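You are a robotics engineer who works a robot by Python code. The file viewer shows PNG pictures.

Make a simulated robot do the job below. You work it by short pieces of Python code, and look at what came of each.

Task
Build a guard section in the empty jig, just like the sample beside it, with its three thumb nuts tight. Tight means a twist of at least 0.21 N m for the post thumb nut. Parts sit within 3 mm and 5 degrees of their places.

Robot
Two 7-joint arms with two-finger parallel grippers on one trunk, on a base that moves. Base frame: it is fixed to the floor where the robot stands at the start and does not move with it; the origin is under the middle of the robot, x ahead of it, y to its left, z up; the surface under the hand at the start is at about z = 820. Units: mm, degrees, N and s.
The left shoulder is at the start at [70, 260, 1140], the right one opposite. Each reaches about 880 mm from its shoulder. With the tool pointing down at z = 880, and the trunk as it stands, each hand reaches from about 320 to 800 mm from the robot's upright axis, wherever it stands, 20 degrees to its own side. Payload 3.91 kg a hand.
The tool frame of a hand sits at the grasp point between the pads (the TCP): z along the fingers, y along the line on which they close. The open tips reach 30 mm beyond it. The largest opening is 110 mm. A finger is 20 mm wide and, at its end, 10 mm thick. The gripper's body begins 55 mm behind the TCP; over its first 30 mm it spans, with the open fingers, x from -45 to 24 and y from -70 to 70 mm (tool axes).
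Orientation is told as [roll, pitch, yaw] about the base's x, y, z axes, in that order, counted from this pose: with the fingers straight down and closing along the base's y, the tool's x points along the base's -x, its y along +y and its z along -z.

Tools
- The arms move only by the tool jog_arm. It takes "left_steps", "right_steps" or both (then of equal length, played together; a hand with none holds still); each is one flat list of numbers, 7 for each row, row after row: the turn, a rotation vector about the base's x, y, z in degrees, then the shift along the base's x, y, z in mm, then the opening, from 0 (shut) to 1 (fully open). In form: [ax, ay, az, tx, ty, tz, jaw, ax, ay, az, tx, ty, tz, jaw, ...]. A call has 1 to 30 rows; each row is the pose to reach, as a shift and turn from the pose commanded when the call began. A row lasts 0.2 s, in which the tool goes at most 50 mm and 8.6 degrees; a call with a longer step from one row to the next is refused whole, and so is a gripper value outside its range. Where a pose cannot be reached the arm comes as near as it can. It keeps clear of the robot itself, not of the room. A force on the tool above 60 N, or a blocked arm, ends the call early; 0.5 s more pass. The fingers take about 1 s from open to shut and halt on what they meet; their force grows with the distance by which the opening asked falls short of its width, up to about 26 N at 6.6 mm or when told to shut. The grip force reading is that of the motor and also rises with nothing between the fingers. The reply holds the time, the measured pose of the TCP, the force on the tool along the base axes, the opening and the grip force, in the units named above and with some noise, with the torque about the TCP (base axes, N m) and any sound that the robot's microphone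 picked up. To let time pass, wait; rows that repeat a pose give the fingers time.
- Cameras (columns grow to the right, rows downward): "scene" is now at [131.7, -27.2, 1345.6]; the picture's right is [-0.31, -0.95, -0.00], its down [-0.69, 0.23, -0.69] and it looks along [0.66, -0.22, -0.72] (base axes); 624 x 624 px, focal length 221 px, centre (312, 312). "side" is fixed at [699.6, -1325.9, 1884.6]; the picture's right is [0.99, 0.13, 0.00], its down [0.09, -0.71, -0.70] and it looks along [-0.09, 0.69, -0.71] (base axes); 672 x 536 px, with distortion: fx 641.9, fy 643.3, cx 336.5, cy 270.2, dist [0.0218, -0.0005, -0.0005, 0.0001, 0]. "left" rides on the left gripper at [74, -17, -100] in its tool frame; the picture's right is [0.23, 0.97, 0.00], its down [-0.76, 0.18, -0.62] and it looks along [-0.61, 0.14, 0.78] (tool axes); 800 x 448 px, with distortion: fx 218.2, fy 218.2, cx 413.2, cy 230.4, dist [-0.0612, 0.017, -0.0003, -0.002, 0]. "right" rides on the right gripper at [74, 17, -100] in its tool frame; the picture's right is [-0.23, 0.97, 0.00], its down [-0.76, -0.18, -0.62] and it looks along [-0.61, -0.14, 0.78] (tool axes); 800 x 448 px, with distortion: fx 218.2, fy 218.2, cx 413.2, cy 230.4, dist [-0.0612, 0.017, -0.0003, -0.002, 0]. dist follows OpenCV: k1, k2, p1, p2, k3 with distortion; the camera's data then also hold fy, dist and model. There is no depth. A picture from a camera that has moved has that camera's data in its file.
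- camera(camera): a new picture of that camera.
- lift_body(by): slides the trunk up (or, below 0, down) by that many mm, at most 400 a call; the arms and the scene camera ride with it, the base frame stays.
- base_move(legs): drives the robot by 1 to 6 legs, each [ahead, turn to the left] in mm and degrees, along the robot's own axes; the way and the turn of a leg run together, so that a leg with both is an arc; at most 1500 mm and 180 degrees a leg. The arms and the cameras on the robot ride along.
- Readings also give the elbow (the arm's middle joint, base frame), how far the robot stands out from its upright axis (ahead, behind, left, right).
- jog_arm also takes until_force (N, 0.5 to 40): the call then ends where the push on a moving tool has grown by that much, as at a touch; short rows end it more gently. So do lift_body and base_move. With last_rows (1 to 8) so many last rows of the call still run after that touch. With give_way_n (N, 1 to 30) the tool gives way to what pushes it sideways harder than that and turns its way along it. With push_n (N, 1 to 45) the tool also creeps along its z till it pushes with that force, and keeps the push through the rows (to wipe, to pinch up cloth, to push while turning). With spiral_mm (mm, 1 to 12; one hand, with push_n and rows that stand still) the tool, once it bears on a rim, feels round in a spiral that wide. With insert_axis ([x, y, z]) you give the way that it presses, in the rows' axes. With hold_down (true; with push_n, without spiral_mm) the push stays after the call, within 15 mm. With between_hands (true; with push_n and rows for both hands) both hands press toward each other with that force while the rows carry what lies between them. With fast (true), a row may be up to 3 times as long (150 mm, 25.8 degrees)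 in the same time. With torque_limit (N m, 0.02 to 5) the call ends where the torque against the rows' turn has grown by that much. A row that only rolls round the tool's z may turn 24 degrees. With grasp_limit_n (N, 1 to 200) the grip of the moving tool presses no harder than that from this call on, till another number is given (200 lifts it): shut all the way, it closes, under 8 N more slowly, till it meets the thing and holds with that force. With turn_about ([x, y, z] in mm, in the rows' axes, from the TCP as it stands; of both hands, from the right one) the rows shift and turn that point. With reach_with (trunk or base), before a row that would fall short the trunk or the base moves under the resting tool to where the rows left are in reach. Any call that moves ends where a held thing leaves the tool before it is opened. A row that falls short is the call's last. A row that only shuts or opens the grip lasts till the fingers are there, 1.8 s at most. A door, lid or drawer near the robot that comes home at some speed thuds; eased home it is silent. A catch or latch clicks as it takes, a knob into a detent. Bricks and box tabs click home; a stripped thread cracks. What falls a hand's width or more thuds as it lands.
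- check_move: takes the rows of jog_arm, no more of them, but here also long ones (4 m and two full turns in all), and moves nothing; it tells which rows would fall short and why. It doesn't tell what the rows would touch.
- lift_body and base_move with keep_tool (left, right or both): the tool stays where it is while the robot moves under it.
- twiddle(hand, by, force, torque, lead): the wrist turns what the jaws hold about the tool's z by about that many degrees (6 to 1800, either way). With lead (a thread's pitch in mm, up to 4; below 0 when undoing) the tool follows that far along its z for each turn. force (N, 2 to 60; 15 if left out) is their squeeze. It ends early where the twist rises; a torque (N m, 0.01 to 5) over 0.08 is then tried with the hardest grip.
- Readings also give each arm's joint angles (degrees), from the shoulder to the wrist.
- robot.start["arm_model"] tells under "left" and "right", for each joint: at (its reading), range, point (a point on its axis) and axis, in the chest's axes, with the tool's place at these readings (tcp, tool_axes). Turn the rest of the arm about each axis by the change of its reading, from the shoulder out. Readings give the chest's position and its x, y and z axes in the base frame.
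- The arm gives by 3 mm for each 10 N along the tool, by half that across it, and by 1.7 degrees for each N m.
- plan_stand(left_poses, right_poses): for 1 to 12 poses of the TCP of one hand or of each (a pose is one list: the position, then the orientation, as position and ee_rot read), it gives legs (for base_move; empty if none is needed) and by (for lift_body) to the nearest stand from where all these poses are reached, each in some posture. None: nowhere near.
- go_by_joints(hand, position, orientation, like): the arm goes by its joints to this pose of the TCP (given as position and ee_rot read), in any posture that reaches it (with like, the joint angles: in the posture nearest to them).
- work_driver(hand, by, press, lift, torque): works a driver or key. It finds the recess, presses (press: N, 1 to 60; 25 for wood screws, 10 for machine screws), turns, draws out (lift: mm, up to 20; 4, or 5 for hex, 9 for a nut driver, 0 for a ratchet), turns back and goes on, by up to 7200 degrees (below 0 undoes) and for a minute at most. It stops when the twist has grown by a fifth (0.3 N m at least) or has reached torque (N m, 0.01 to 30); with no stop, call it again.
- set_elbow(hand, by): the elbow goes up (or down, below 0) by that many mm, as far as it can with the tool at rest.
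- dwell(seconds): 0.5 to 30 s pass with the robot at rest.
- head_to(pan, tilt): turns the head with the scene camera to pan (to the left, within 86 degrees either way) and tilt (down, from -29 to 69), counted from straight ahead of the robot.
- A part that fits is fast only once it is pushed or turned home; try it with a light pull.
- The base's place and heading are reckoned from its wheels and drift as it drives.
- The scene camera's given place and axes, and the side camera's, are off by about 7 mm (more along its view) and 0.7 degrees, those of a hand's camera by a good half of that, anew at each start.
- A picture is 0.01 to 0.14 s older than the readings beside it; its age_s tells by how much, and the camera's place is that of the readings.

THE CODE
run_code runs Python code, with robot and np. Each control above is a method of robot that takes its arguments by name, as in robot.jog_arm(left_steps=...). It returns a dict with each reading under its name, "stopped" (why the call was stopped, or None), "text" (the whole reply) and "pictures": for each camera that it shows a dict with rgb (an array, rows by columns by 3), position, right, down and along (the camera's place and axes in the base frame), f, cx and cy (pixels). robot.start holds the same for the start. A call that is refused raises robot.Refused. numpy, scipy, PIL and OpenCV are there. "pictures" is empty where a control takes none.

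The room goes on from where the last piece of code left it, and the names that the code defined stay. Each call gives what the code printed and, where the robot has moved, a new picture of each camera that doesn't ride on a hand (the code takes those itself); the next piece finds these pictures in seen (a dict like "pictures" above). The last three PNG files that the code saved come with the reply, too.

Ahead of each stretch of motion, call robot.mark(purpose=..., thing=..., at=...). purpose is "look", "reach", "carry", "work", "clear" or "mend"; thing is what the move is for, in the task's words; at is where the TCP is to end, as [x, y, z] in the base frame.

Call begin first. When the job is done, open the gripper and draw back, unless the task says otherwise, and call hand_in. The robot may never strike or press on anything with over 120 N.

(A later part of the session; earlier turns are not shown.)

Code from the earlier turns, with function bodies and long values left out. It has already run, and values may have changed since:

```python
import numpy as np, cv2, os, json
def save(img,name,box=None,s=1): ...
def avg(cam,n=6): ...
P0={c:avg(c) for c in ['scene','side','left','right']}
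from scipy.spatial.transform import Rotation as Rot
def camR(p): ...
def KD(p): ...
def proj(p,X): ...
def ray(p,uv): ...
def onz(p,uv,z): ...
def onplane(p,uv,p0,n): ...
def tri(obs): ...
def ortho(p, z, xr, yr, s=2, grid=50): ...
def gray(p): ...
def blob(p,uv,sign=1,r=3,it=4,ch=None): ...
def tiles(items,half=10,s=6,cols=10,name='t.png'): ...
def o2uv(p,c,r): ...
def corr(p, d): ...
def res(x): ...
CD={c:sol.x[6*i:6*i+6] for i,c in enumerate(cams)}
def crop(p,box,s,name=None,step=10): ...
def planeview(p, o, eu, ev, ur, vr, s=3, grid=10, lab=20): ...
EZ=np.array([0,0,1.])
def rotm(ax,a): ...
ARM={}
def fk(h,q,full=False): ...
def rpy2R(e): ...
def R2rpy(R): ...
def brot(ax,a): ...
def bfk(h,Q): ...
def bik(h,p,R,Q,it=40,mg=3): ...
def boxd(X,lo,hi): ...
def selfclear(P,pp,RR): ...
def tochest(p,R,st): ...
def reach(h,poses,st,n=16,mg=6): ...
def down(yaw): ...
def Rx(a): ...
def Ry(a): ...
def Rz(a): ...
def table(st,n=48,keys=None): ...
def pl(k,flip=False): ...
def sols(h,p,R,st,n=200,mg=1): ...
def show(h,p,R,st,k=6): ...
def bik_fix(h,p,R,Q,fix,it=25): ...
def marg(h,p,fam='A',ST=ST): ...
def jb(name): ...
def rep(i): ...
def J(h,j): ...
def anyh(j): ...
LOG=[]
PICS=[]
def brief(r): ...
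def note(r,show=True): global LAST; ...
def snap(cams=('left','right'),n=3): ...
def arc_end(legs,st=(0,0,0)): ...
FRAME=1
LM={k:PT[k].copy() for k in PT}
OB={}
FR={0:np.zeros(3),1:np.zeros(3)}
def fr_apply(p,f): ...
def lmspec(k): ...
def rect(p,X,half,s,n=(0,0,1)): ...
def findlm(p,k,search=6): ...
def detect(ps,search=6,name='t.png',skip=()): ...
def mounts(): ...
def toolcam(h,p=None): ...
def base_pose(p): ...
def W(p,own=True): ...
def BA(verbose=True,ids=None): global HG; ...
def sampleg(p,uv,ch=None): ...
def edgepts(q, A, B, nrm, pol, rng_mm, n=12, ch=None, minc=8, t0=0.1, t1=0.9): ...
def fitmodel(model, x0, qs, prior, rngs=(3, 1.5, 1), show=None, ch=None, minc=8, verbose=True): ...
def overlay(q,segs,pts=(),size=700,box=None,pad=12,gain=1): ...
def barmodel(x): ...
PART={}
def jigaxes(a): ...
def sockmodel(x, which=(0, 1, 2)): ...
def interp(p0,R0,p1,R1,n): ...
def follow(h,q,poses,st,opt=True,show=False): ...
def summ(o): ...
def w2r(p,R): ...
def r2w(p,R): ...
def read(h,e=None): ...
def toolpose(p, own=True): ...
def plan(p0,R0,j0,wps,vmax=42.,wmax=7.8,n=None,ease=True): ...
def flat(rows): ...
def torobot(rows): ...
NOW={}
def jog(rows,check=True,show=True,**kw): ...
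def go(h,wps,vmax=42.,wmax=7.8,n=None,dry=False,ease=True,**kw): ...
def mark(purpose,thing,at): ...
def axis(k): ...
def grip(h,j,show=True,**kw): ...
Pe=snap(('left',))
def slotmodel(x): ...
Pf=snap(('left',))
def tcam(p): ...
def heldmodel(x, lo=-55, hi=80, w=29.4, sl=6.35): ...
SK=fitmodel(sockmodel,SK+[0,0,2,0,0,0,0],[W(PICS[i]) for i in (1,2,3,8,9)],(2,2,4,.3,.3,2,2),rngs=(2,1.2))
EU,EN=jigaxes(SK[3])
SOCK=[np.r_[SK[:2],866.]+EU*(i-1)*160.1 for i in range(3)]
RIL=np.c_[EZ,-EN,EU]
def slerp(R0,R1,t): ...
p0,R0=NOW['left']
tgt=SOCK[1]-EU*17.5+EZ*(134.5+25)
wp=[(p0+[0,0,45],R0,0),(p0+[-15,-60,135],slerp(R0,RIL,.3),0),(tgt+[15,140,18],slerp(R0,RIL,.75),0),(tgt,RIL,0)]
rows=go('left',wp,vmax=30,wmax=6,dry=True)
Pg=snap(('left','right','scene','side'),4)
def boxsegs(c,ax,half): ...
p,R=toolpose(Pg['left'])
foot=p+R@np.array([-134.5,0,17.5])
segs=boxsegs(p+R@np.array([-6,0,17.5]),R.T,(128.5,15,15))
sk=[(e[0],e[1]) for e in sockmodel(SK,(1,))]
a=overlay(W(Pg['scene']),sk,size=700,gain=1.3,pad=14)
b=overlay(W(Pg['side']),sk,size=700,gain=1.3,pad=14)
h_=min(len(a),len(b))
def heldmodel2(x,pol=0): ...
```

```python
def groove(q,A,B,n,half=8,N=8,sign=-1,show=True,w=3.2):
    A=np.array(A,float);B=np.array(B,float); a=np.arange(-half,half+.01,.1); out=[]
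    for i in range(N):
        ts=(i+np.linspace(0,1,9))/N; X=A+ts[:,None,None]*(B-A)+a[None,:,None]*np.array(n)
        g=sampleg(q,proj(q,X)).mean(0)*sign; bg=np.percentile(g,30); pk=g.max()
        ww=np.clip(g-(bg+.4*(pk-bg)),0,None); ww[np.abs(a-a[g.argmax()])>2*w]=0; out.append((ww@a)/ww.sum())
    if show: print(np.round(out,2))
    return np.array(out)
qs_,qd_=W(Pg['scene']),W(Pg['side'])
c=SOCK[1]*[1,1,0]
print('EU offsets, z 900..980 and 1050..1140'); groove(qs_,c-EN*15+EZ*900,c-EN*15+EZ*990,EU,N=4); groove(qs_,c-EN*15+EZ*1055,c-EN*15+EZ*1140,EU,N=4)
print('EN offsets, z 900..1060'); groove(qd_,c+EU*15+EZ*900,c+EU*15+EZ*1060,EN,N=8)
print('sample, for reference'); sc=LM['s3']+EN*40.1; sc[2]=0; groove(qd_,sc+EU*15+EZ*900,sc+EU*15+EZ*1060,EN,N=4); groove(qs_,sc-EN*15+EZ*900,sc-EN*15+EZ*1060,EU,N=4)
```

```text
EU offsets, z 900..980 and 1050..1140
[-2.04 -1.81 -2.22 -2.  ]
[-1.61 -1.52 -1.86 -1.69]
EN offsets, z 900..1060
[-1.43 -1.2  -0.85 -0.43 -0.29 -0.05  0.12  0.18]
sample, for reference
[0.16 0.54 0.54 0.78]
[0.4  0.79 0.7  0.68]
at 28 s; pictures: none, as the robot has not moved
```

```python
p,R=toolpose(Pg['left']); NOW['left']=(p,R)
dR=rotm(-EU,np.radians(-.55))
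foot=p+R@np.array([-134.5,0,17.5]); p1=foot+EU*2.0+EN*1.5+dR@(p-foot); R1=dR@R
print(p1-p)
mark('carry','post',p1-EZ*63)
r=go('left',[(p1-EZ*14,R1,0),(p1-EZ*70,R1,0)],vmax=8,until_force=6)
print('foot z',read('left')[0][2]-134.5)
```

```text
[ 0.29 -1.99  0.  ]
t=31.9 stop=stopped in row 11 (left hand): the force on the tool changed by as much as was asked; the commanded pose now lies on the row's line, as far along as the tool got
 L p=[550.7, -290.6, 966.3] e=[170.5, 89.9, -97.0] F=[-1.2, 0.3, 0.0] T=[-0.05, 0.04, -0.03] w=30.0 g=26.0 q=[51, 33, -97, 98, 1, 31, -132]
 R p=[648.1, -725.8, 1321.1] e=[0.0, 0.0, 8.9] F=[0.8, 0.0, -0.3] T=[0.03, 0.0, 0.02] w=109.8 g=0.1 q=[-17, 141, 22, 101, -75, 47, 126]
 base [144.6, -343.8, 9.0] chest [144.8, -344.2, 1303.7]
 left joints allow a turn about the tool's z of: [50.0, -330.0]
 stops so far: 1, the hardest at 64 N
 stopped in row 11 (left hand): the force on the tool changed by as much as was asked; the commanded pose now lies on the row's line, as far along as the tool got
  left aim [ 548.35 -298.07  956.79] read [ 548.89 -296.25  966.3 ] rot err [-0.1   0.22  0.03]
foot z 831.8
at 32 s; pictures: scene, side
```

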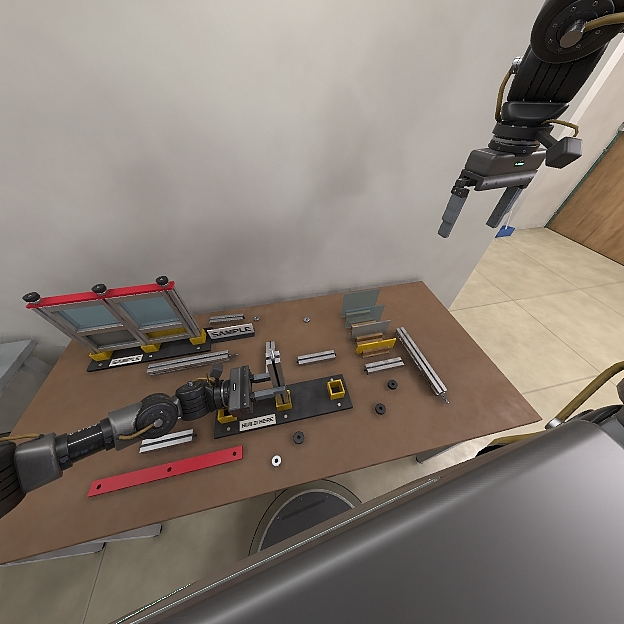

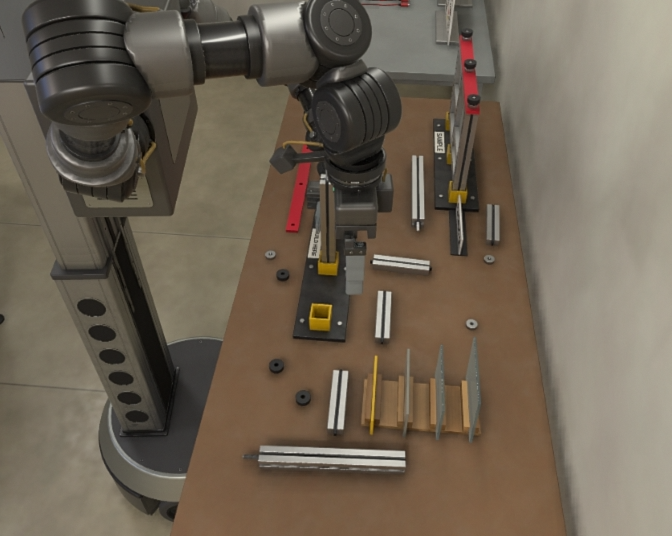

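```python
mark('work','post',NOW['left'][0]-EZ*1)
r=jog({'left':np.array([[0,0,0,0,0,-z,0] for z in (2,4,6,8)])},until_force=15)
Ph=snap(('left','scene','side'),4)
detect([Ph['scene']],search=4,name=None); s=BA(0)
qs_,qd_=W(Ph['scene']),W(Ph['side'])
print('EU'); groove(qs_,c-EN*15+EZ*875,c-EN*15+EZ*935,EU,N=3); groove(qs_,c-EN*15+EZ*1000,c-EN*15+EZ*1080,EU,N=4)
print('EN'); groove(qd_,c+EU*15+EZ*880,c+EU*15+EZ*1080,EN,N=8)
a=planeview(qs_,c-EN*15,EU,EZ,(-40,40),(820,1140),3); b=planeview(qs_,sc-EN*15,EU,EZ,(-40,40),(820,1140),3)
a2=planeview(qd_,c+EU*15,EN,EZ,(-40,40),(820,1140),3); b2=planeview(qd_,sc+EU*15,EN,EZ,(-40,40),(820,1140),3)
save(np.hstack([a,b,a2,b2]),'a.png')
```

```text
t=33.4 stop=stopped in row 4 (left hand): the force on the tool changed by as much as was asked; the commanded pose now lies on the row's line, as far along as the tool got
 L p=[550.7, -290.9, 966.1] e=[-169.9, 89.5, -77.4] F=[0.4, 0.3, 0.0] T=[-0.05, 0.01, 0.03] w=30.0 g=25.8 q=[51, 33, -96, 97, 2, 31, -132]
 R p=[648.0, -725.7, 1321.2] e=[0.0, 0.0, 8.9] F=[0.1, -0.4, 0.0] T=[-0.02, 0.02, -0.03] w=109.8 g=0.1 q=[-17, 141, 22, 101, -75, 47, 126]
 base [144.6, -343.8, 9.0] chest [144.7, -344.1, 1303.6]
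 left joints allow a turn about the tool's z of: [50.0, -330.0]
 stops so far: 1, the hardest at 64 N
 stopped in row 4 (left hand): the force on the tool changed by as much as was asked; the commanded pose now lies on the row's line, as far along as the tool got
  left aim [ 548.89 -296.25  958.3 ] read [ 548.89 -296.55  966.1 ] rot err [-0.39 -0.12  0.  ]
EU
[0.79 1.07 1.01]
[1.64 2.08 2.17 2.09]
EN
[0.41 0.34 0.63 1.14 1.09 1.03 1.07 1.26]
at 33 s; pictures: scene, side, a.png
```

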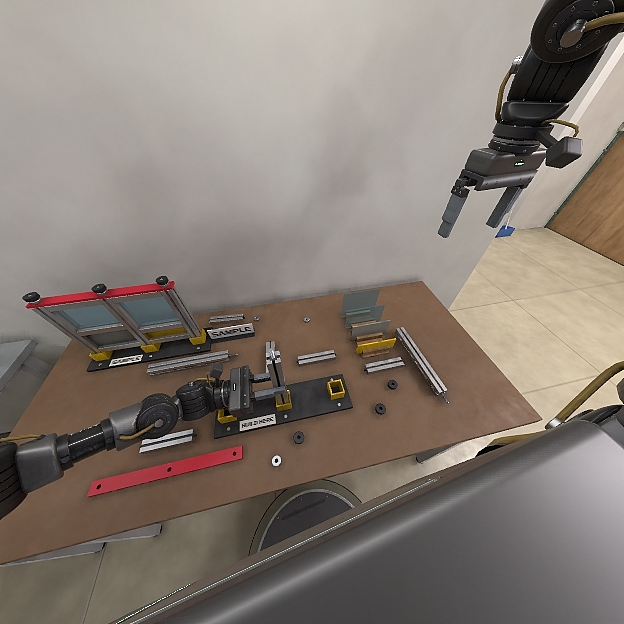

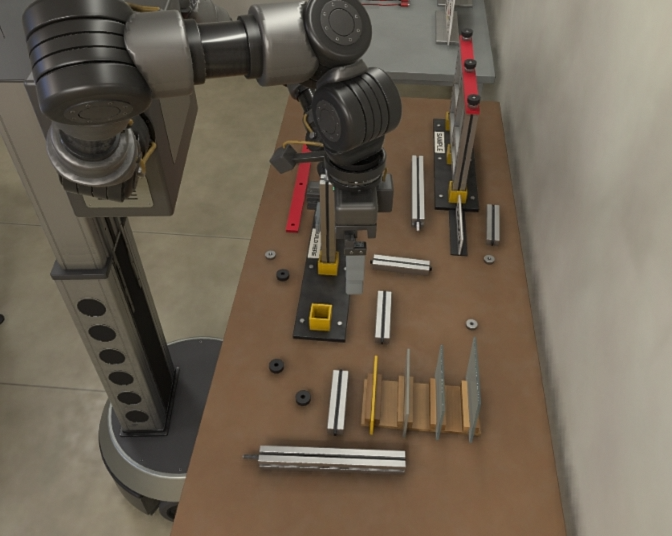

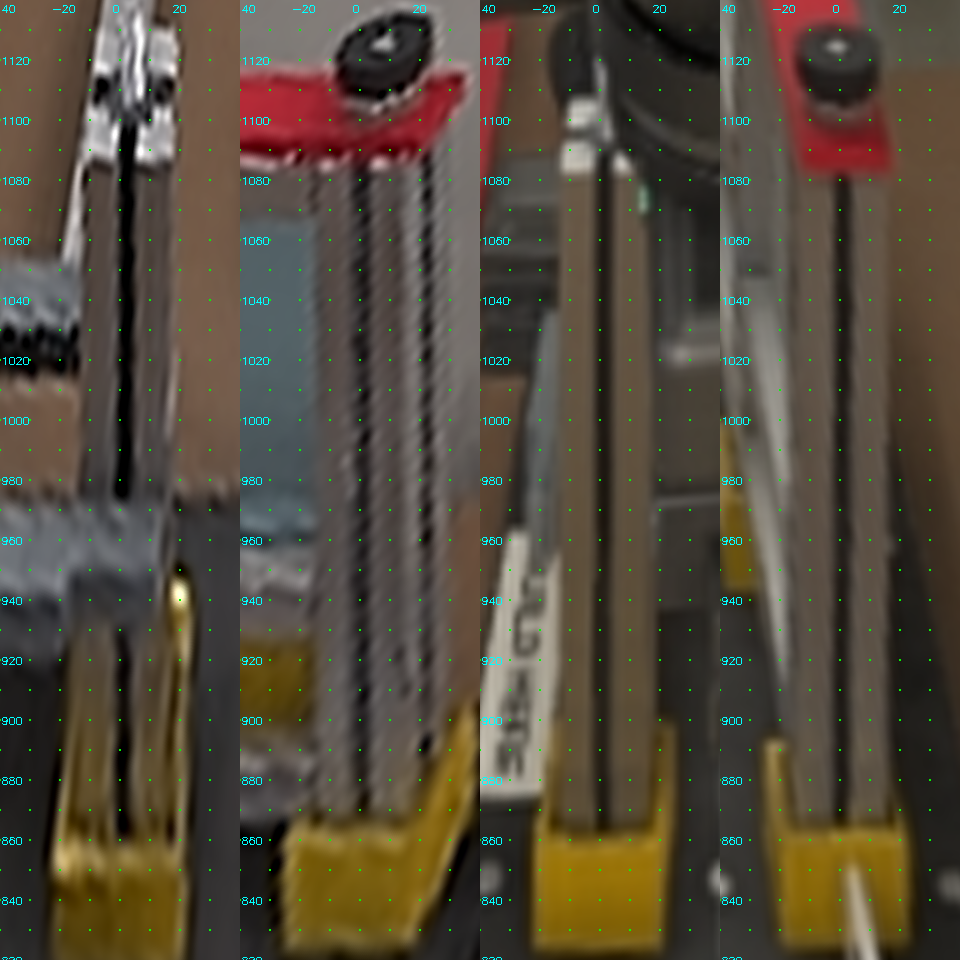

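```python
TZ=818.
mark('clear','post',NOW['left'][0]-EU*50)
r=grip('left',.52,show=False)
gB=np.r_[737.9,-8.8,TZ+34]-axis('postB')*6; RB=down(92.9)
p0,R0=NOW['left']
wp=[(p0-EU*48,R0,.52),(p0+[50,140,15],slerp(R0,RB,.45),.52),(gB+[-35,-25,80],slerp(R0,RB,.93),.52),(gB+[0,0,46],RB,.52)]
rows=go('left',wp,vmax=28,wmax=6.5,dry=True)
mark('reach','second post',gB)
r=go('left',wp,vmax=28,wmax=6.5)
Pi=snap(('left',)); q=W(Pi['left']); print(toolpose(Pi['left'])[0])
x=fitmodel(lambda x:slotmodel(np.r_[x,257,29.4,6.35]),(737.9,-8.8,848,92.9),[q],(3,3,5,1),rngs=(3,1.5,1),show='b.png',verbose=2)
save(Pi['left']['rgb'],'a.png',None,2)
```

```text
19 rows every row is in reach
t=38.3 stop=None
 L p=[738.4, -9.4, 897.8] e=[-0.3, -0.3, 92.9] F=[0.3, 0.5, 0.4] T=[-0.01, 0.04, 0.0] w=56.9 g=0.0 q=[88, 13, -127, 56, -56, 18, -137]
 R p=[648.2, -725.6, 1321.3] e=[0.0, 0.0, 8.9] F=[0.0, 0.5, -0.4] T=[-0.02, -0.04, 0.01] w=109.8 g=0.1 q=[-17, 141, 22, 101, -75, 46, 126]
 base [144.6, -343.8, 9.0] chest [142.8, -343.9, 1306.7]
 left joints allow a turn about the tool's z of: [50.0, -330.0]
 stops so far: 1, the hardest at 64 N
  left aim [738.22 -14.79 898.  ] read [737.87 -15.88 897.8 ] rot err [ 0.31 -0.29 -0.24]
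[737.65 -15.96 897.51]
fit [737.64  -8.81 846.62  92.83] sd [0.16 3.   0.46 0.04]
   c0/e0:15,0.03 c0/e3:15,-0.02 c0/e6:15,-0.13 c0/e7:15,-0.07
at 38 s; pictures: scene, side, b.png, a.png
```

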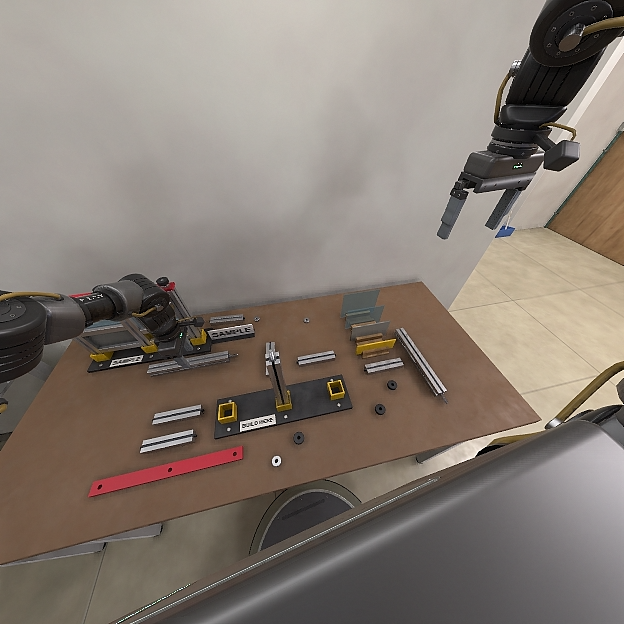

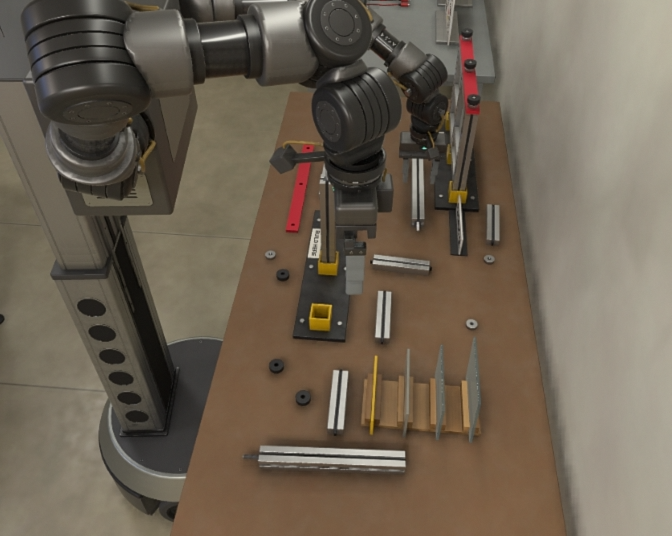

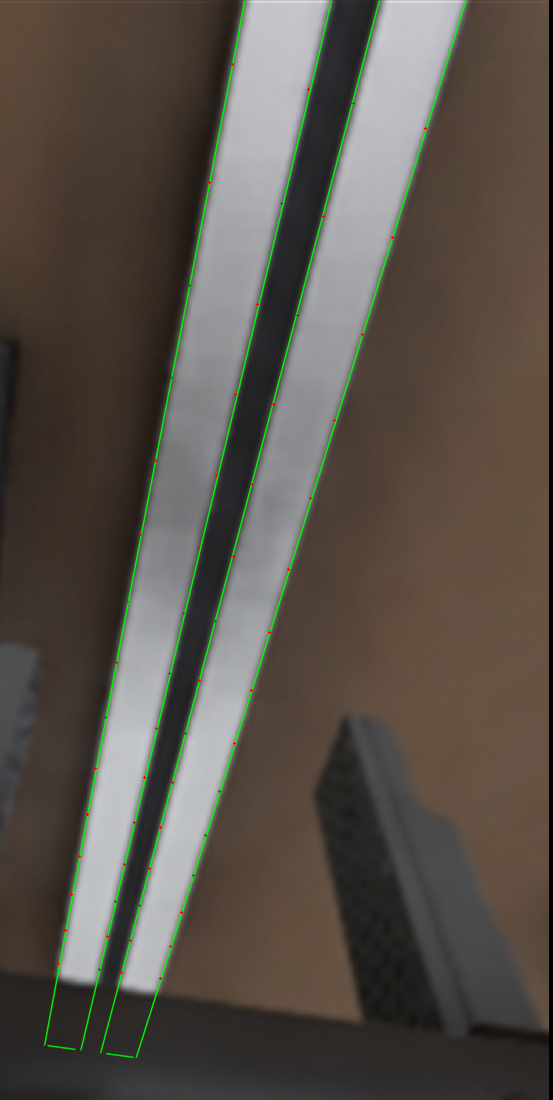

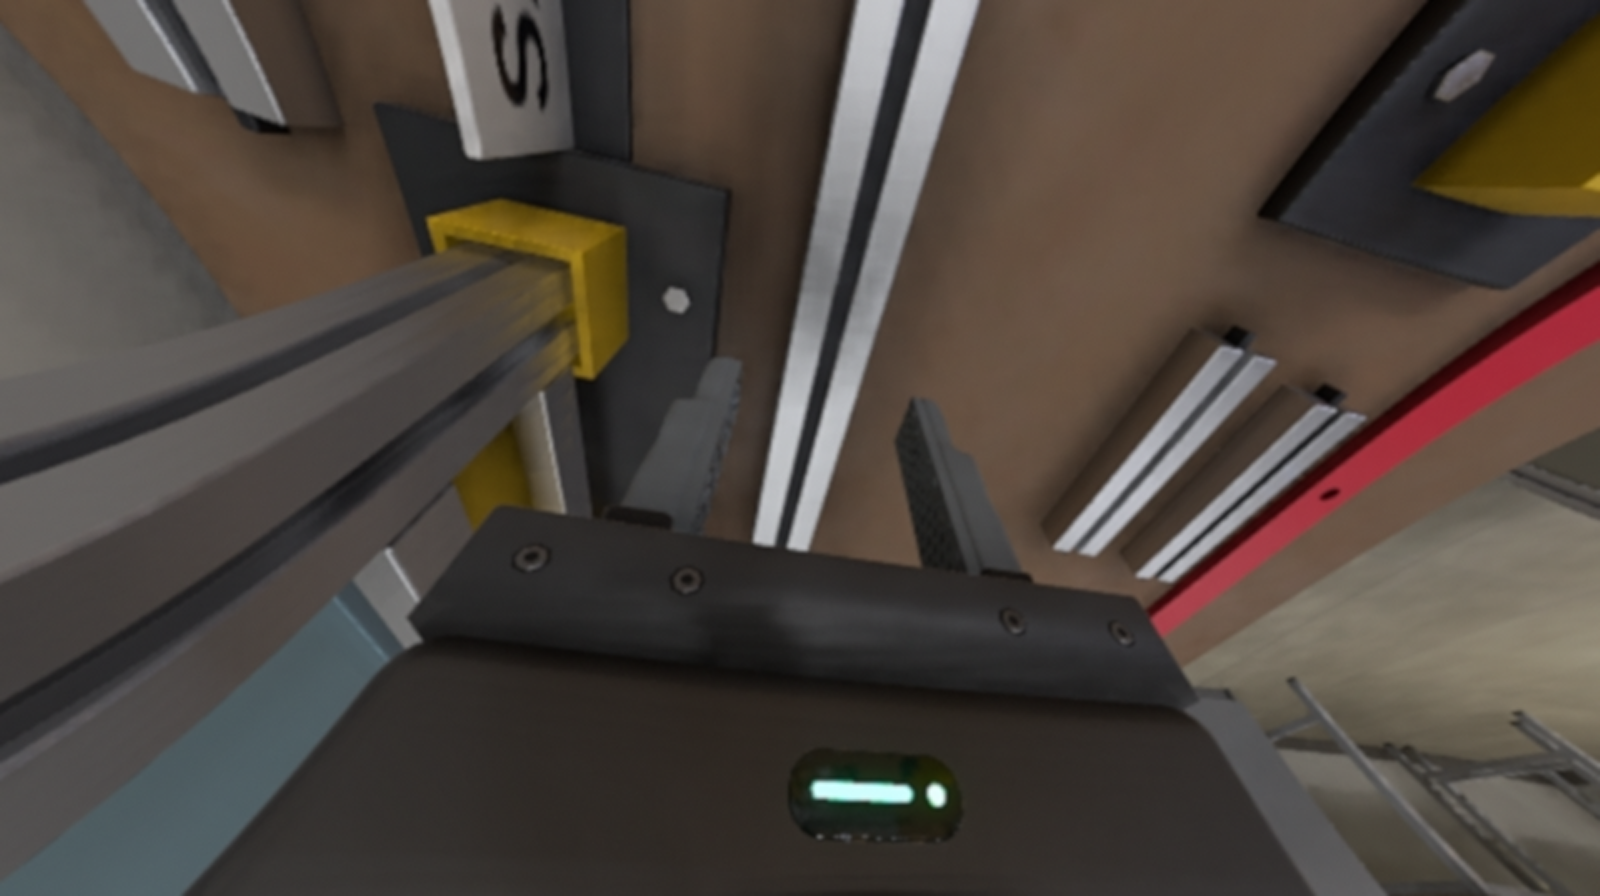

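```python
NOW['left']=toolpose(Pi['left'])
gB=np.array([737.9,-15.3,852.]); RB=down(92.85)
mark('reach','second post',gB)
r=go('left',[(gB+[0,0,25],RB,.46),(gB,RB,.46)],vmax=10,until_force=5)
if not r['stopped']:
    r=grip('left',0)
    Pj=snap(('left',))
    x=fitmodel(lambda x:heldmodel(x,18,85),(0,4,0,0,0),[tcam(Pj['left'])],(1,3,1,1,.03),rngs=(3,1.5,1),verbose=2)
    p0,R0=NOW['left']
    tgt=SOCK[0]-EU*18+EZ*(134.5+25)
    wp=[(p0+[-3,0,45],R0,0),(p0+[-55,-25,130],slerp(R0,RIL,.3),0),(tgt+[55,45,16],slerp(R0,RIL,.75),0),(tgt,RIL,0)]
    rows=go('left',wp,vmax=28,wmax=6,dry=True)
    for rw in rows[::2]:
        R=Rot.from_rotvec(rw[:3],degrees=True).as_matrix()@R0; p=p0+rw[3:6]; print(p.round(),(p+R@np.array([-134.5,0,32.5])).round(),(p+R@np.array([153,0,17.5])).round())
```

```text
t=40.7 stop=None
 L p=[739.5, -8.2, 850.6] e=[0.2, -0.2, 93.4] F=[0.0, 0.4, 0.8] T=[-0.03, 0.01, 0.0] w=50.7 g=0.0 q=[82, 10, -130, 47, -53, 20, -139]
 R p=[648.4, -725.8, 1321.1] e=[0.0, 0.0, 8.9] F=[0.0, -0.6, 0.1] T=[0.01, 0.0, -0.01] w=109.8 g=0.1 q=[-17, 141, 22, 101, -75, 46, 126]
 base [144.6, -343.8, 9.0] chest [143.0, -344.1, 1306.7]
 left joints allow a turn about the tool's z of: [40.0, -360.0]
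 stops so far: 1, the hardest at 64 N
  left aim [737.9 -15.3 852. ] read [738.97 -14.69 850.6 ] rot err [0.19 0.21 0.31]
t=41.4 stop=None
 L p=[739.7, -8.3, 850.5] e=[0.3, -0.3, 93.3] F=[-0.8, -0.3, 0.3] T=[-0.03, -0.04, 0.01] w=30.0 g=25.7 q=[82, 10, -130, 47, -53, 20, -139]
 R p=[648.1, -725.8, 1321.2] e=[0.0, 0.0, 8.9] F=[0.0, 0.5, -0.1] T=[-0.03, 0.01, -0.05] w=109.8 g=0.0 q=[-17, 141, 22, 101, -75, 46, 126]
 base [144.6, -343.8, 9.0] chest [142.7, -344.2, 1306.7]
 left_mean force: [-0.09, -0.4, -0.08]
 right_mean force: [-0.04, 0.12, 0.18]
 left joints allow a turn about the tool's z of: [40.0, -360.0]
 stops so far: 1, the hardest at 64 N
  left aim [737.9 -15.3 852. ] read [739.17 -14.79 850.5 ] rot err [0.28 0.32 0.21]
fit [-0.13  3.26  0.57 -0.88 -0.  ] sd [0.11 0.46 0.1  0.44 0.03]
   c0/e0:30,0.02 c0/e1:30,-0.35 c0/e2:30,0.02 c0/e3:30,-0.27
19 rows every row is in reach
[738. -15. 866.] [731. 119. 833.] [ 745. -168.  848.]
[729. -17. 919.] [722. 116. 881.] [ 737. -171.  907.]
[708. -28. 954.] [702.  95. 891.] [ 715. -180.  974.]
[686. -39. 979.] [681.  69. 892.] [ 693. -184. 1028.]
[ 663.  -51. 1003.] [658.  37. 896.] [ 669. -184. 1081.]
[ 639.  -65. 1024.] [636.  -0. 902.] [ 644. -179. 1128.]
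[ 614.  -80. 1039.] [612. -42. 906.] [ 618. -171. 1163.]
[ 587.  -98. 1041.] [587. -87. 903.] [ 590. -162. 1181.]
[ 559. -121. 1034.] [ 560. -139.  896.] [ 561. -156. 1184.]
[ 543. -136. 1026.] [ 544. -168.  891.] [ 543. -153. 1178.]
at 41 s; pictures: scene, side
```

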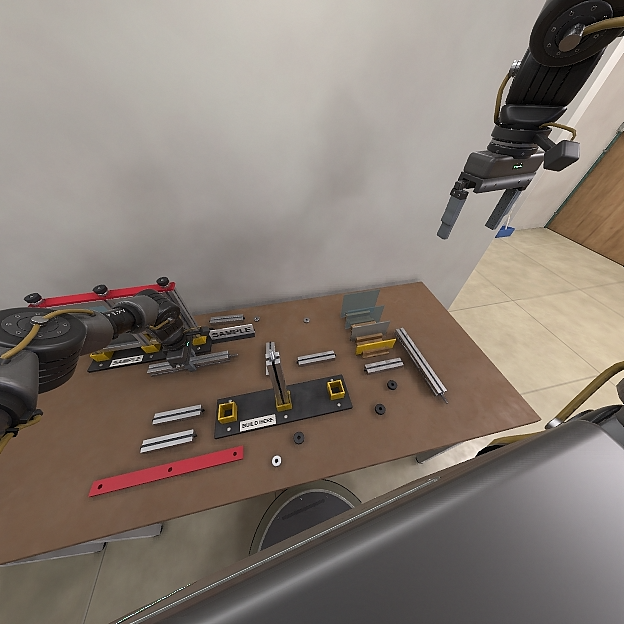

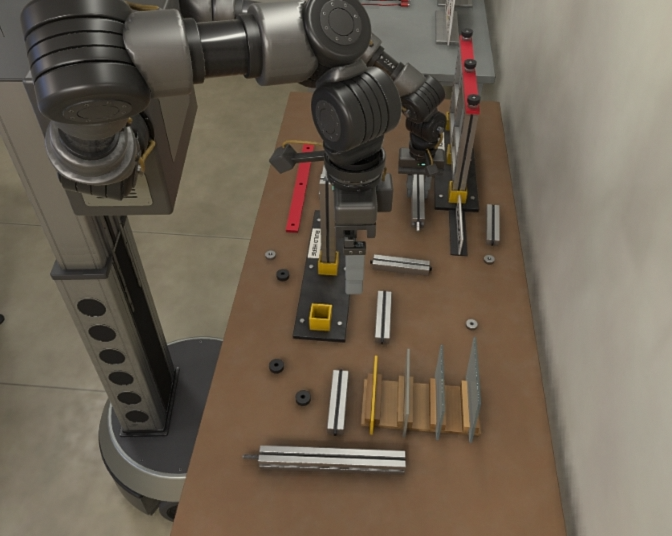

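```python
mark('carry','second post',tgt)
r=go('left',wp,vmax=28,wmax=6)
Pk=snap(('left','scene','side'),4)
detect([Pk['scene']],search=4,name=None); s=BA(0)
qs_,qd_=W(Pk['scene']),W(Pk['side']); c=SOCK[0]*[1,1,0]
print('EU'); groove(qs_,c-EN*15+EZ*900,c-EN*15+EZ*990,EU,N=4); groove(qs_,c-EN*15+EZ*1055,c-EN*15+EZ*1140,EU,N=4)
print('EN (scene, right face)'); groove(qs_,c+EU*15+EZ*900,c+EU*15+EZ*1140,EN,N=8)
print('EN (side)'); groove(qd_,c+EU*15+EZ*900,c+EU*15+EZ*1140,EN,N=8)
c2=SOCK[1]*[1,1,0]; print('middle post EU, EN');groove(qs_,c2-EN*15+EZ*880,c2-EN*15+EZ*1080,EU,N=8);groove(qd_,c2+EU*15+EZ*880,c2+EU*15+EZ*1080,EN,N=8)
a=planeview(qs_,c-EN*15,EU,EZ,(-40,40),(820,1180),3); b=planeview(qs_,c+EU*15,EN,EZ,(-40,40),(820,1180),3); a2=planeview(qd_,c+EU*15,EN,EZ,(-40,40),(820,1180),3)
save(np.hstack([a,b,a2]),'a.png')
p,R=toolpose(Pk['left']); foot=p+R@np.array([-134.5,0,18]); print('foot',foot,'off (EU,EN)',(foot-SOCK[0])@EU,(foot-SOCK[0])@EN,np.degrees(Rot.from_matrix(R@RIL.T).as_rotvec()))
```

```text
t=45.8 stop=None
 L p=[545.1, -131.3, 1025.1] e=[47.0, 89.5, 139.4] F=[-0.4, -0.3, -2.6] T=[0.07, -0.01, -0.03] w=30.0 g=26.2 q=[55, 54, -91, 103, -5, 46, -129]
 R p=[648.5, -725.6, 1321.1] e=[0.0, 0.0, 8.9] F=[0.5, -0.3, 0.5] T=[0.0, -0.01, 0.03] w=109.8 g=0.1 q=[-17, 141, 22, 101, -75, 46, 126]
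 base [144.6, -343.8, 9.0] chest [143.1, -344.0, 1306.7]
 left joints allow a turn about the tool's z of: [50.0, -320.0]
 stops so far: 1, the hardest at 64 N
  left aim [ 542.79 -135.71 1025.5 ] read [ 544.05 -136.96 1025.1 ] rot err [ 0.33  0.38 -0.09]
EU
[-1.98 -1.27 -0.76 -0.92]
[0.29 0.49 0.74 0.91]
EN (scene, right face)
[-3.91 -2.54 -2.06 -1.5  -1.25 -0.78 -0.26  0.01]
EN (side)
[ 3.5   3.51 -4.81 -4.84 -6.28  6.96  0.91  2.99]
middle post EU, EN
[0.49 0.51 0.75 0.99 0.89 0.91 1.17 0.99]
[0.42 0.37 0.7  1.17 1.05 0.96 0.99 1.11]
foot [ 543.82 -153.62  889.81] off (EU,EN) -0.06723353044206695 0.32893417170113726 [ 0.35  0.36 -0.08]
at 46 s; pictures: scene, side, a.png
```

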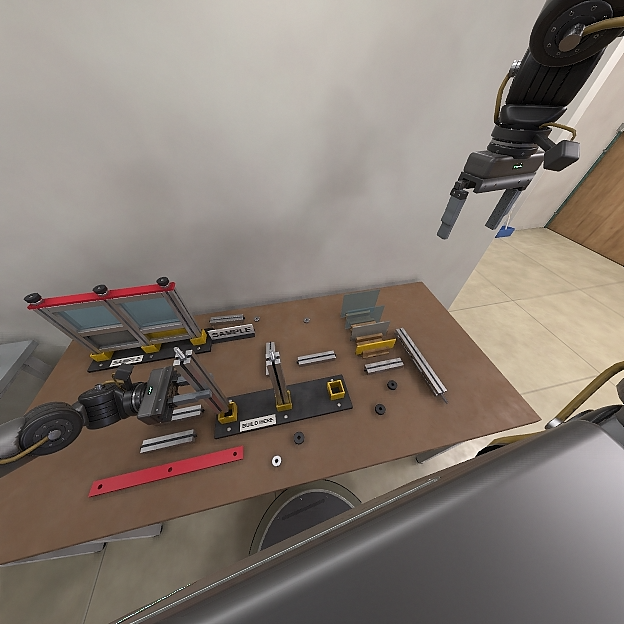

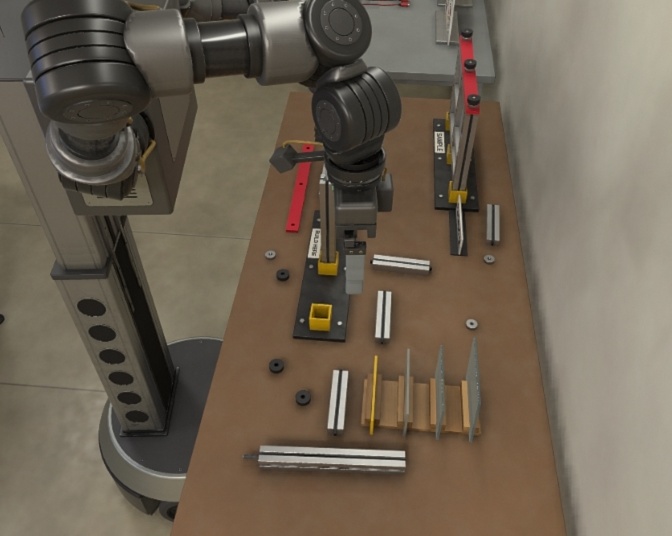

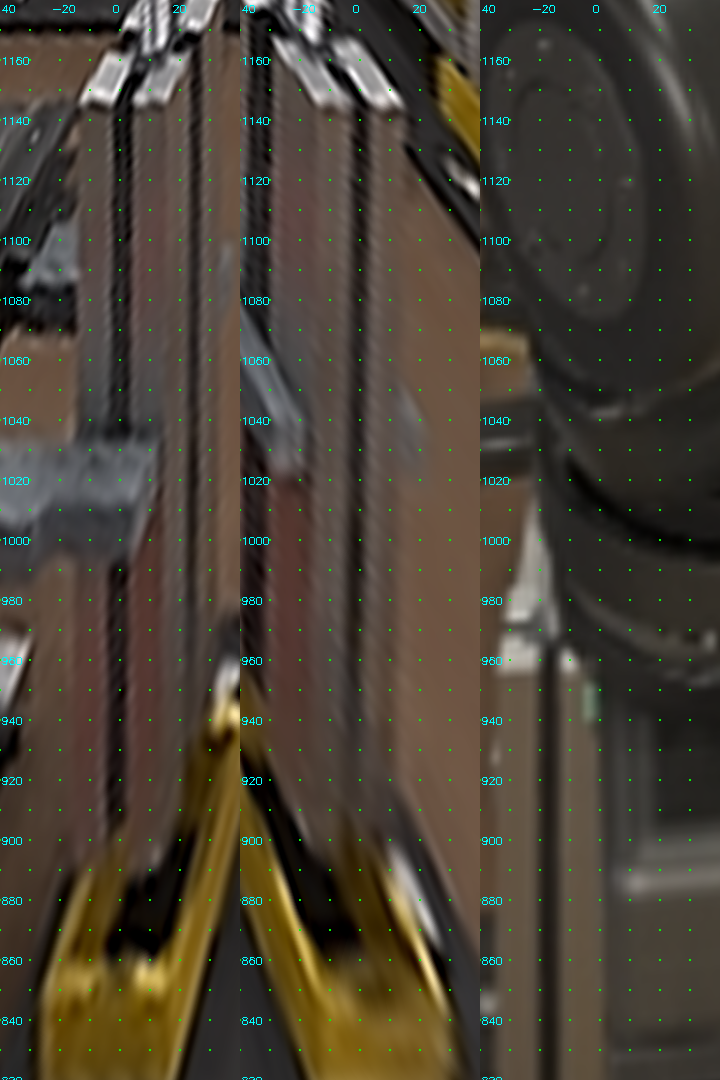

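```python
p,R=toolpose(Pk['left']); NOW['left']=(p,R)
dR=rotm(-EU,np.radians(-.55))@rotm(EN,np.radians(-.3))
foot=p+R@np.array([-134.5,0,18]); p1=foot+EU*.8+EN*.8+dR@(p-foot); R1=dR@R
mark('carry','second post',p1-EZ*59)
r=go('left',[(p1-EZ*14,R1,0),(p1-EZ*67,R1,0)],vmax=8,until_force=10)
print('foot z',read('left')[0][2]-134.5)
```

```text
t=49.2 stop=stopped in row 10 (left hand): the force on the tool changed by as much as was asked; the commanded pose now lies on the row's line, as far along as the tool got
 L p=[546.1, -132.2, 966.0] e=[-134.5, 89.6, -42.1] F=[0.1, -1.5, -0.5] T=[-0.1, 0.05, 0.04] w=30.0 g=26.0 q=[51, 50, -93, 94, -4, 51, -135]
 R p=[648.1, -725.8, 1321.1] e=[0.0, 0.0, 8.9] F=[0.2, 0.5, -0.3] T=[-0.02, -0.02, 0.0] w=109.8 g=0.1 q=[-17, 141, 22, 101, -75, 46, 126]
 base [144.6, -343.8, 9.0] chest [142.7, -344.1, 1306.5]
 left joints allow a turn about the tool's z of: [60.0, -340.0]
 stops so far: 1, the hardest at 64 N
 stopped in row 10 (left hand): the force on the tool changed by as much as was asked; the commanded pose now lies on the row's line, as far along as the tool got
  left aim [ 543.49 -136.56  957.33] read [ 545.12 -137.85  966.  ] rot err [-0.34 -0.09 -0.01]
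foot z 831.5
at 49 s; pictures: scene, side
```

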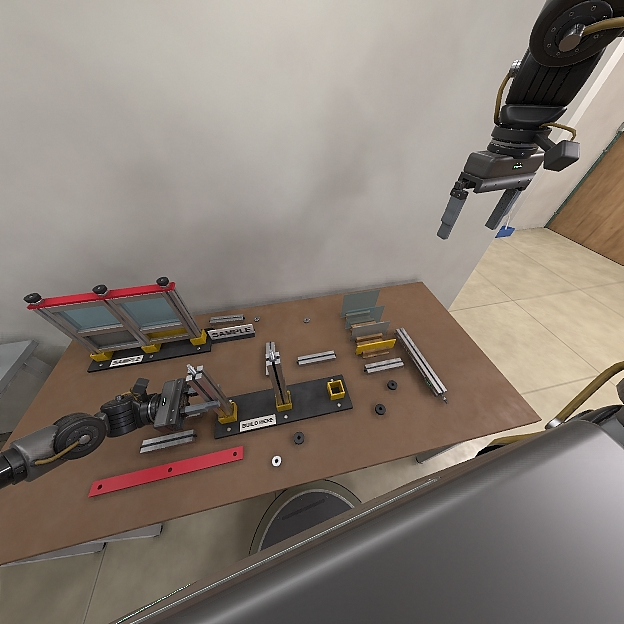

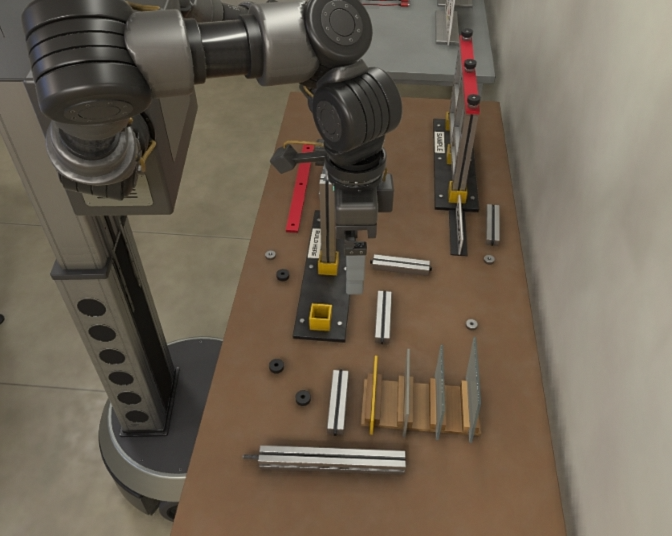

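```python
mark('clear','second post',NOW['left'][0]-EU*50)
r=grip('left',.5,show=False)
gR=np.array([569.0,-6.0,TZ+33.5]); RR=down(92.4)
p0,R0=NOW['left']
wp=[(p0-EU*50,R0,.5),(np.array([560,-25,965.]),slerp(R0,RR,.5),.48),(gR+[0,8,75],slerp(R0,RR,.95),.46),(gR+[0,0,38],RR,.46)]
rows=go('left',wp,vmax=28,wmax=6.5,dry=True)
for rw in rows[::2]:
    R=Rot.from_rotvec(rw[:3],degrees=True).as_matrix()@R0; p=p0+rw[3:6]; print(p.round(),'tip',(p+R@np.array([10,0,30])).round(),'cam',(p+R@np.array([90,0,-95])).round())
# housing outline in the tool frame
pT,RT=toolpose(P0['right']); qd=W(P0['side'])
for uv in [(192,125.5),(200,134.5),(210,126),(204,115),(222,122),(222,128),(277,152),(274,169),(227,160),(229,181),(257,184.5),(226,133),(268,130)]:
    print(uv,[np.round(RT.T@(onplane(qd,uv,pT+RT[:,1]*yy,RT[:,1])-pT)).tolist() for yy in (5,17,29)])
```

```text
18 rows every row is in reach
[ 544. -124.  966.] tip [ 545. -154.  976.] cam [ 540.  -29. 1056.]
[544. -70. 966.] tip [ 546. -100.  974.] cam [ 541.   21. 1061.]
[550. -49. 966.] tip [551. -81. 967.] cam [ 547.   18. 1078.]
[555. -38. 966.] tip [556. -69. 960.] cam [ 553.    2. 1090.]
[559. -28. 965.] tip [560. -57. 953.] cam [ 558.  -17. 1096.]
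[563. -16. 963.] tip [564. -42. 944.] cam [ 563.  -35. 1092.]
[566.  -6. 954.] tip [567. -27. 930.] cam [ 568.  -54. 1076.]
[569.   1. 937.] tip [569. -14. 909.] cam [ 572.  -73. 1045.]
[569.  -4. 899.] tip [569. -14. 869.] cam [573. -92. 995.]
(192, 125.5) [[93.0, 5.0, -118.0], [98.0, 17.0, -109.0], [103.0, 29.0, -101.0]]
(200, 134.5) [[82.0, 5.0, -101.0], [87.0, 17.0, -93.0], [91.0, 29.0, -84.0]]
(210, 126) [[62.0, 5.0, -119.0], [66.0, 17.0, -111.0], [71.0, 29.0, -103.0]]
(204, 115) [[69.0, 5.0, -140.0], [74.0, 17.0, -132.0], [78.0, 29.0, -124.0]]
(222, 122) [[40.0, 5.0, -129.0], [45.0, 17.0, -121.0], [49.0, 29.0, -113.0]]
(222, 128) [[42.0, 5.0, -117.0], [46.0, 17.0, -109.0], [50.0, 29.0, -101.0]]
(277, 152) [[-48.0, 5.0, -78.0], [-45.0, 17.0, -69.0], [-42.0, 29.0, -60.0]]
(274, 169) [[-40.0, 5.0, -42.0], [-37.0, 17.0, -33.0], [-34.0, 29.0, -23.0]]
(227, 160) [[42.0, 5.0, -53.0], [46.0, 17.0, -44.0], [50.0, 29.0, -35.0]]
(229, 181) [[44.0, 5.0, -7.0], [48.0, 17.0, 2.0], [52.0, 29.0, 12.0]]
(257, 184.5) [[-7.0, 5.0, -5.0], [-3.0, 17.0, 5.0], [1.0, 29.0, 15.0]]
(226, 133) [[36.0, 5.0, -108.0], [40.0, 17.0, -100.0], [45.0, 29.0, -91.0]]
(268, 130) [[-36.0, 5.0, -120.0], [-32.0, 17.0, -112.0], [-29.0, 29.0, -104.0]]
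at 51 s; pictures: scene, side
```

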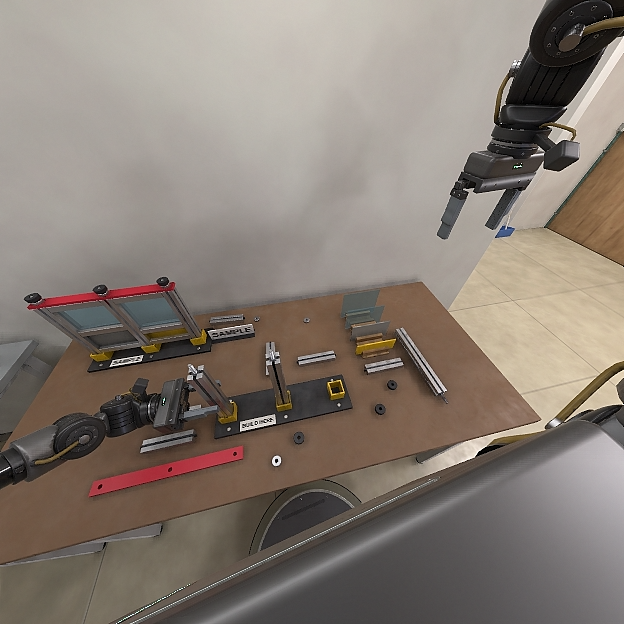

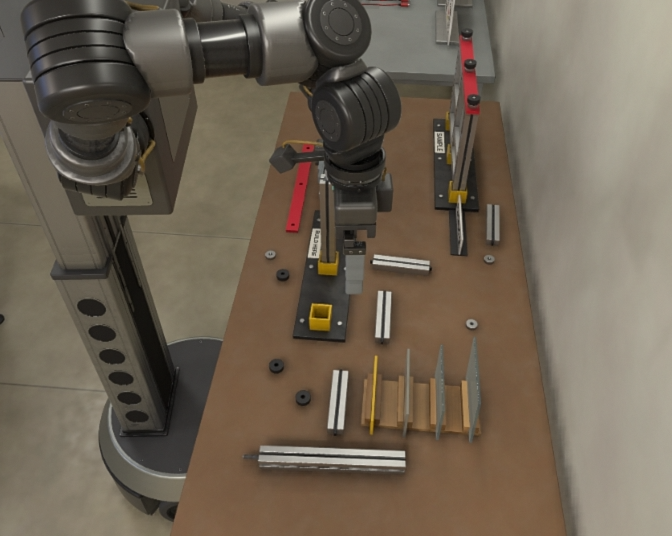

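```python
mark('reach','bottom rail',gR)
r=go('left',wp,vmax=28,wmax=6.5)
Pl=snap(('left','scene','side'),4)
PART['postC']=fitmodel(barmodel,PART['postC']+[0,0,2,0,0,0],[W(PICS[i]) for i in (1,8,9,4,10)],(5,5,3,3,3,1),rngs=(3,1.5))
gC=np.r_[PART['postC'][:2],TZ+34]-axis('postC')*6; RC=down(PART['postC'][3])
RIR=np.c_[EZ,EN,-EU]
def stand():
    e=LOG[-1]; p,_=r2w(e['chest position'],np.eye(3)); a=e['chest axes'][0]; return (p[0],p[1],np.degrees(np.arctan2(a[1],a[0]))+FR[FRAME][2],p[2])
print(stand()); show('right',gC+[0,0,46],RC,stand())
Q,E,cl=sols('right',gC+[0,0,46],RC,stand()); Q=Q[Q[:,2]<0]; rg=ARM['right']['rng']; qC=Q[np.minimum(Q-rg[:,0],rg[:,1]-Q).min(1).argmax()]
tgt=SOCK[2]+EU*18+EZ*(134.5+25)
wpC=[(gC+[0,0,45],RC,0),(gC+[-30,20,135],slerp(RC,RIR,.3),0),(tgt+[5,-120,18],slerp(RC,RIR,.75),0),(tgt,RIR,0)]
rows=plan(gC,RC,0,wpC,28,6); poses=[(gC+rw[3:6],Rot.from_rotvec(rw[:3],degrees=True).as_matrix()@RC) for rw in rows]
o=follow('right',qC,poses,stand(),show=4); print(len(rows),summ(o))
for p,R in poses[::2]: print(p.round(),(p+R@np.array([-134.5,0,32.5])).round(),(p+R@np.array([153,0,17.5])).round())
q0=np.array(LOG[-1]['right_joint angles']); st=stand()
for t in np.linspace(0,1,9):
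    p,R,P,A=fk('right',q0+(qC-q0)*t,True); f=lambda v:(Rz(st[2])@v+np.array([st[0],st[1],st[3]])).round(); print(f(p),f(P[3]),(Rz(st[2])@R[:,2]).round(1))
```

```text
t=54.5 stop=None
 L p=[567.8, 0.9, 887.8] e=[0.2, -0.2, 92.7] F=[0.4, -0.5, 0.4] T=[0.02, -0.01, 0.03] w=50.4 g=0.1 q=[86, 36, -117, 103, -62, -10, -121]
 R p=[648.6, -725.7, 1321.1] e=[0.0, 0.0, 8.9] F=[0.0, -0.1, 0.2] T=[0.02, -0.01, -0.02] w=109.8 g=0.0 q=[-17, 141, 22, 101, -74, 46, 126]
 base [144.6, -343.8, 9.0] chest [143.3, -343.7, 1308.4]
 left joints allow a turn about the tool's z of: [60.0, -300.0]
 stops so far: 1, the hardest at 64 N
  left aim [569.   -6.  889.5] read [567.39  -4.85 887.8 ] rot err [0.19 0.21 0.06]
fit [ 622.32 -782.08  846.52    5.19  255.99   30.47] sd [0.12 0.09 0.12 0.08 0.24 0.17]
(np.float64(141.4184417307264), np.float64(-347.6269312627506), np.float64(8.688773477621472), np.float64(1308.4))
    [  85   69 -116  102  -61   -8  125] elbow [ 229 -604  -27] margin 23 clear 320
    [ 66  71 -89 101 -70 -12 122] elbow [ 212 -607  -62] margin 14 clear 320
    [ 101   64 -141  104  -49   -4  129] elbow [ 253 -592   11] margin 6 clear 315
    [ 95   7 130 104  49  -4 166] elbow [ 443 -329   10] margin 6 clear 226
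    [ 48  69 -63 100 -79 -16 119] elbow [ 200 -603  -96] margin 5 clear 317
     [  82   67 -119   99  -55   -8  124] m 28 j3 err 0.0 clr 317
     [  97   71 -120  102  -68    9  132] m 16 j5 err 0.0 clr 323
     [ 103   71 -126   95  -69   33  139] m 15 j5 err 0.0 clr 323
     [  98   73 -120   96  -65   49  156] m 16 j7 err 0.0 clr 325
     [ 49  74 -62 103 -60  52 172] m 0 j7 err 0.0 clr 281
     [  9  40   7 107 -84  33 172] m 0 j5 err 17.1 clr 241
     [  5  26  15 109 -84  25 172] m 0 j5 err 19.7 clr 192
24 min margin 0 (j7, step 15/24) err 19.7 clr 192
[ 616. -783.  866.] [ 750. -770.  833.] [ 464. -796.  848.]
[ 614. -782.  921.] [ 747. -772.  885.] [ 461. -791.  907.]
[ 603. -776.  952.] [ 732. -778.  900.] [ 450. -766.  958.]
[ 594. -770.  972.] [ 713. -780.  904.] [ 444. -743.  999.]
[ 585. -761.  990.] [ 694. -777.  905.] [ 445. -721. 1039.]
[ 579. -741. 1007.] [ 674. -759.  908.] [ 451. -692. 1078.]
[ 573. -710. 1023.] [ 652. -727.  911.] [ 462. -655. 1115.]
[ 567. -672. 1036.] [ 630. -684.  913.] [ 476. -615. 1146.]
[ 563. -631. 1043.] [ 609. -636.  912.] [ 494. -578. 1169.]
[ 560. -590. 1043.] [ 590. -585.  908.] [ 513. -545. 1182.]
[ 558. -544. 1037.] [ 572. -527.  901.] [ 534. -511. 1186.]
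[ 557. -501. 1028.] [ 558. -471.  893.] [ 552. -480. 1180.]
[ 644. -732. 1322.] [ 400. -804. 1587.] [-0. -0. -1.]
[ 615. -840. 1299.] [ 340. -864. 1560.] [ 0.1  0.  -1. ]
[ 578. -913. 1239.] [ 297. -913. 1509.] [ 0.1  0.1 -1. ]
[ 551. -941. 1155.] [ 276. -947. 1446.] [ 0.1  0.1 -1. ]
[ 542. -929. 1066.] [ 280. -966. 1380.] [ 0.1  0.2 -1. ]
[ 548. -889.  990.] [ 308. -969. 1323.] [ 0.1  0.2 -1. ]
[ 565. -839.  935.] [ 354. -958. 1286.] [ 0.   0.2 -1. ]
[ 587. -799.  904.] [ 409. -937. 1274.] [-0.   0.2 -1. ]
[ 616. -783.  898.] [ 462. -908. 1288.] [ 0. -0. -1.]
at 54 s; pictures: scene, side
```

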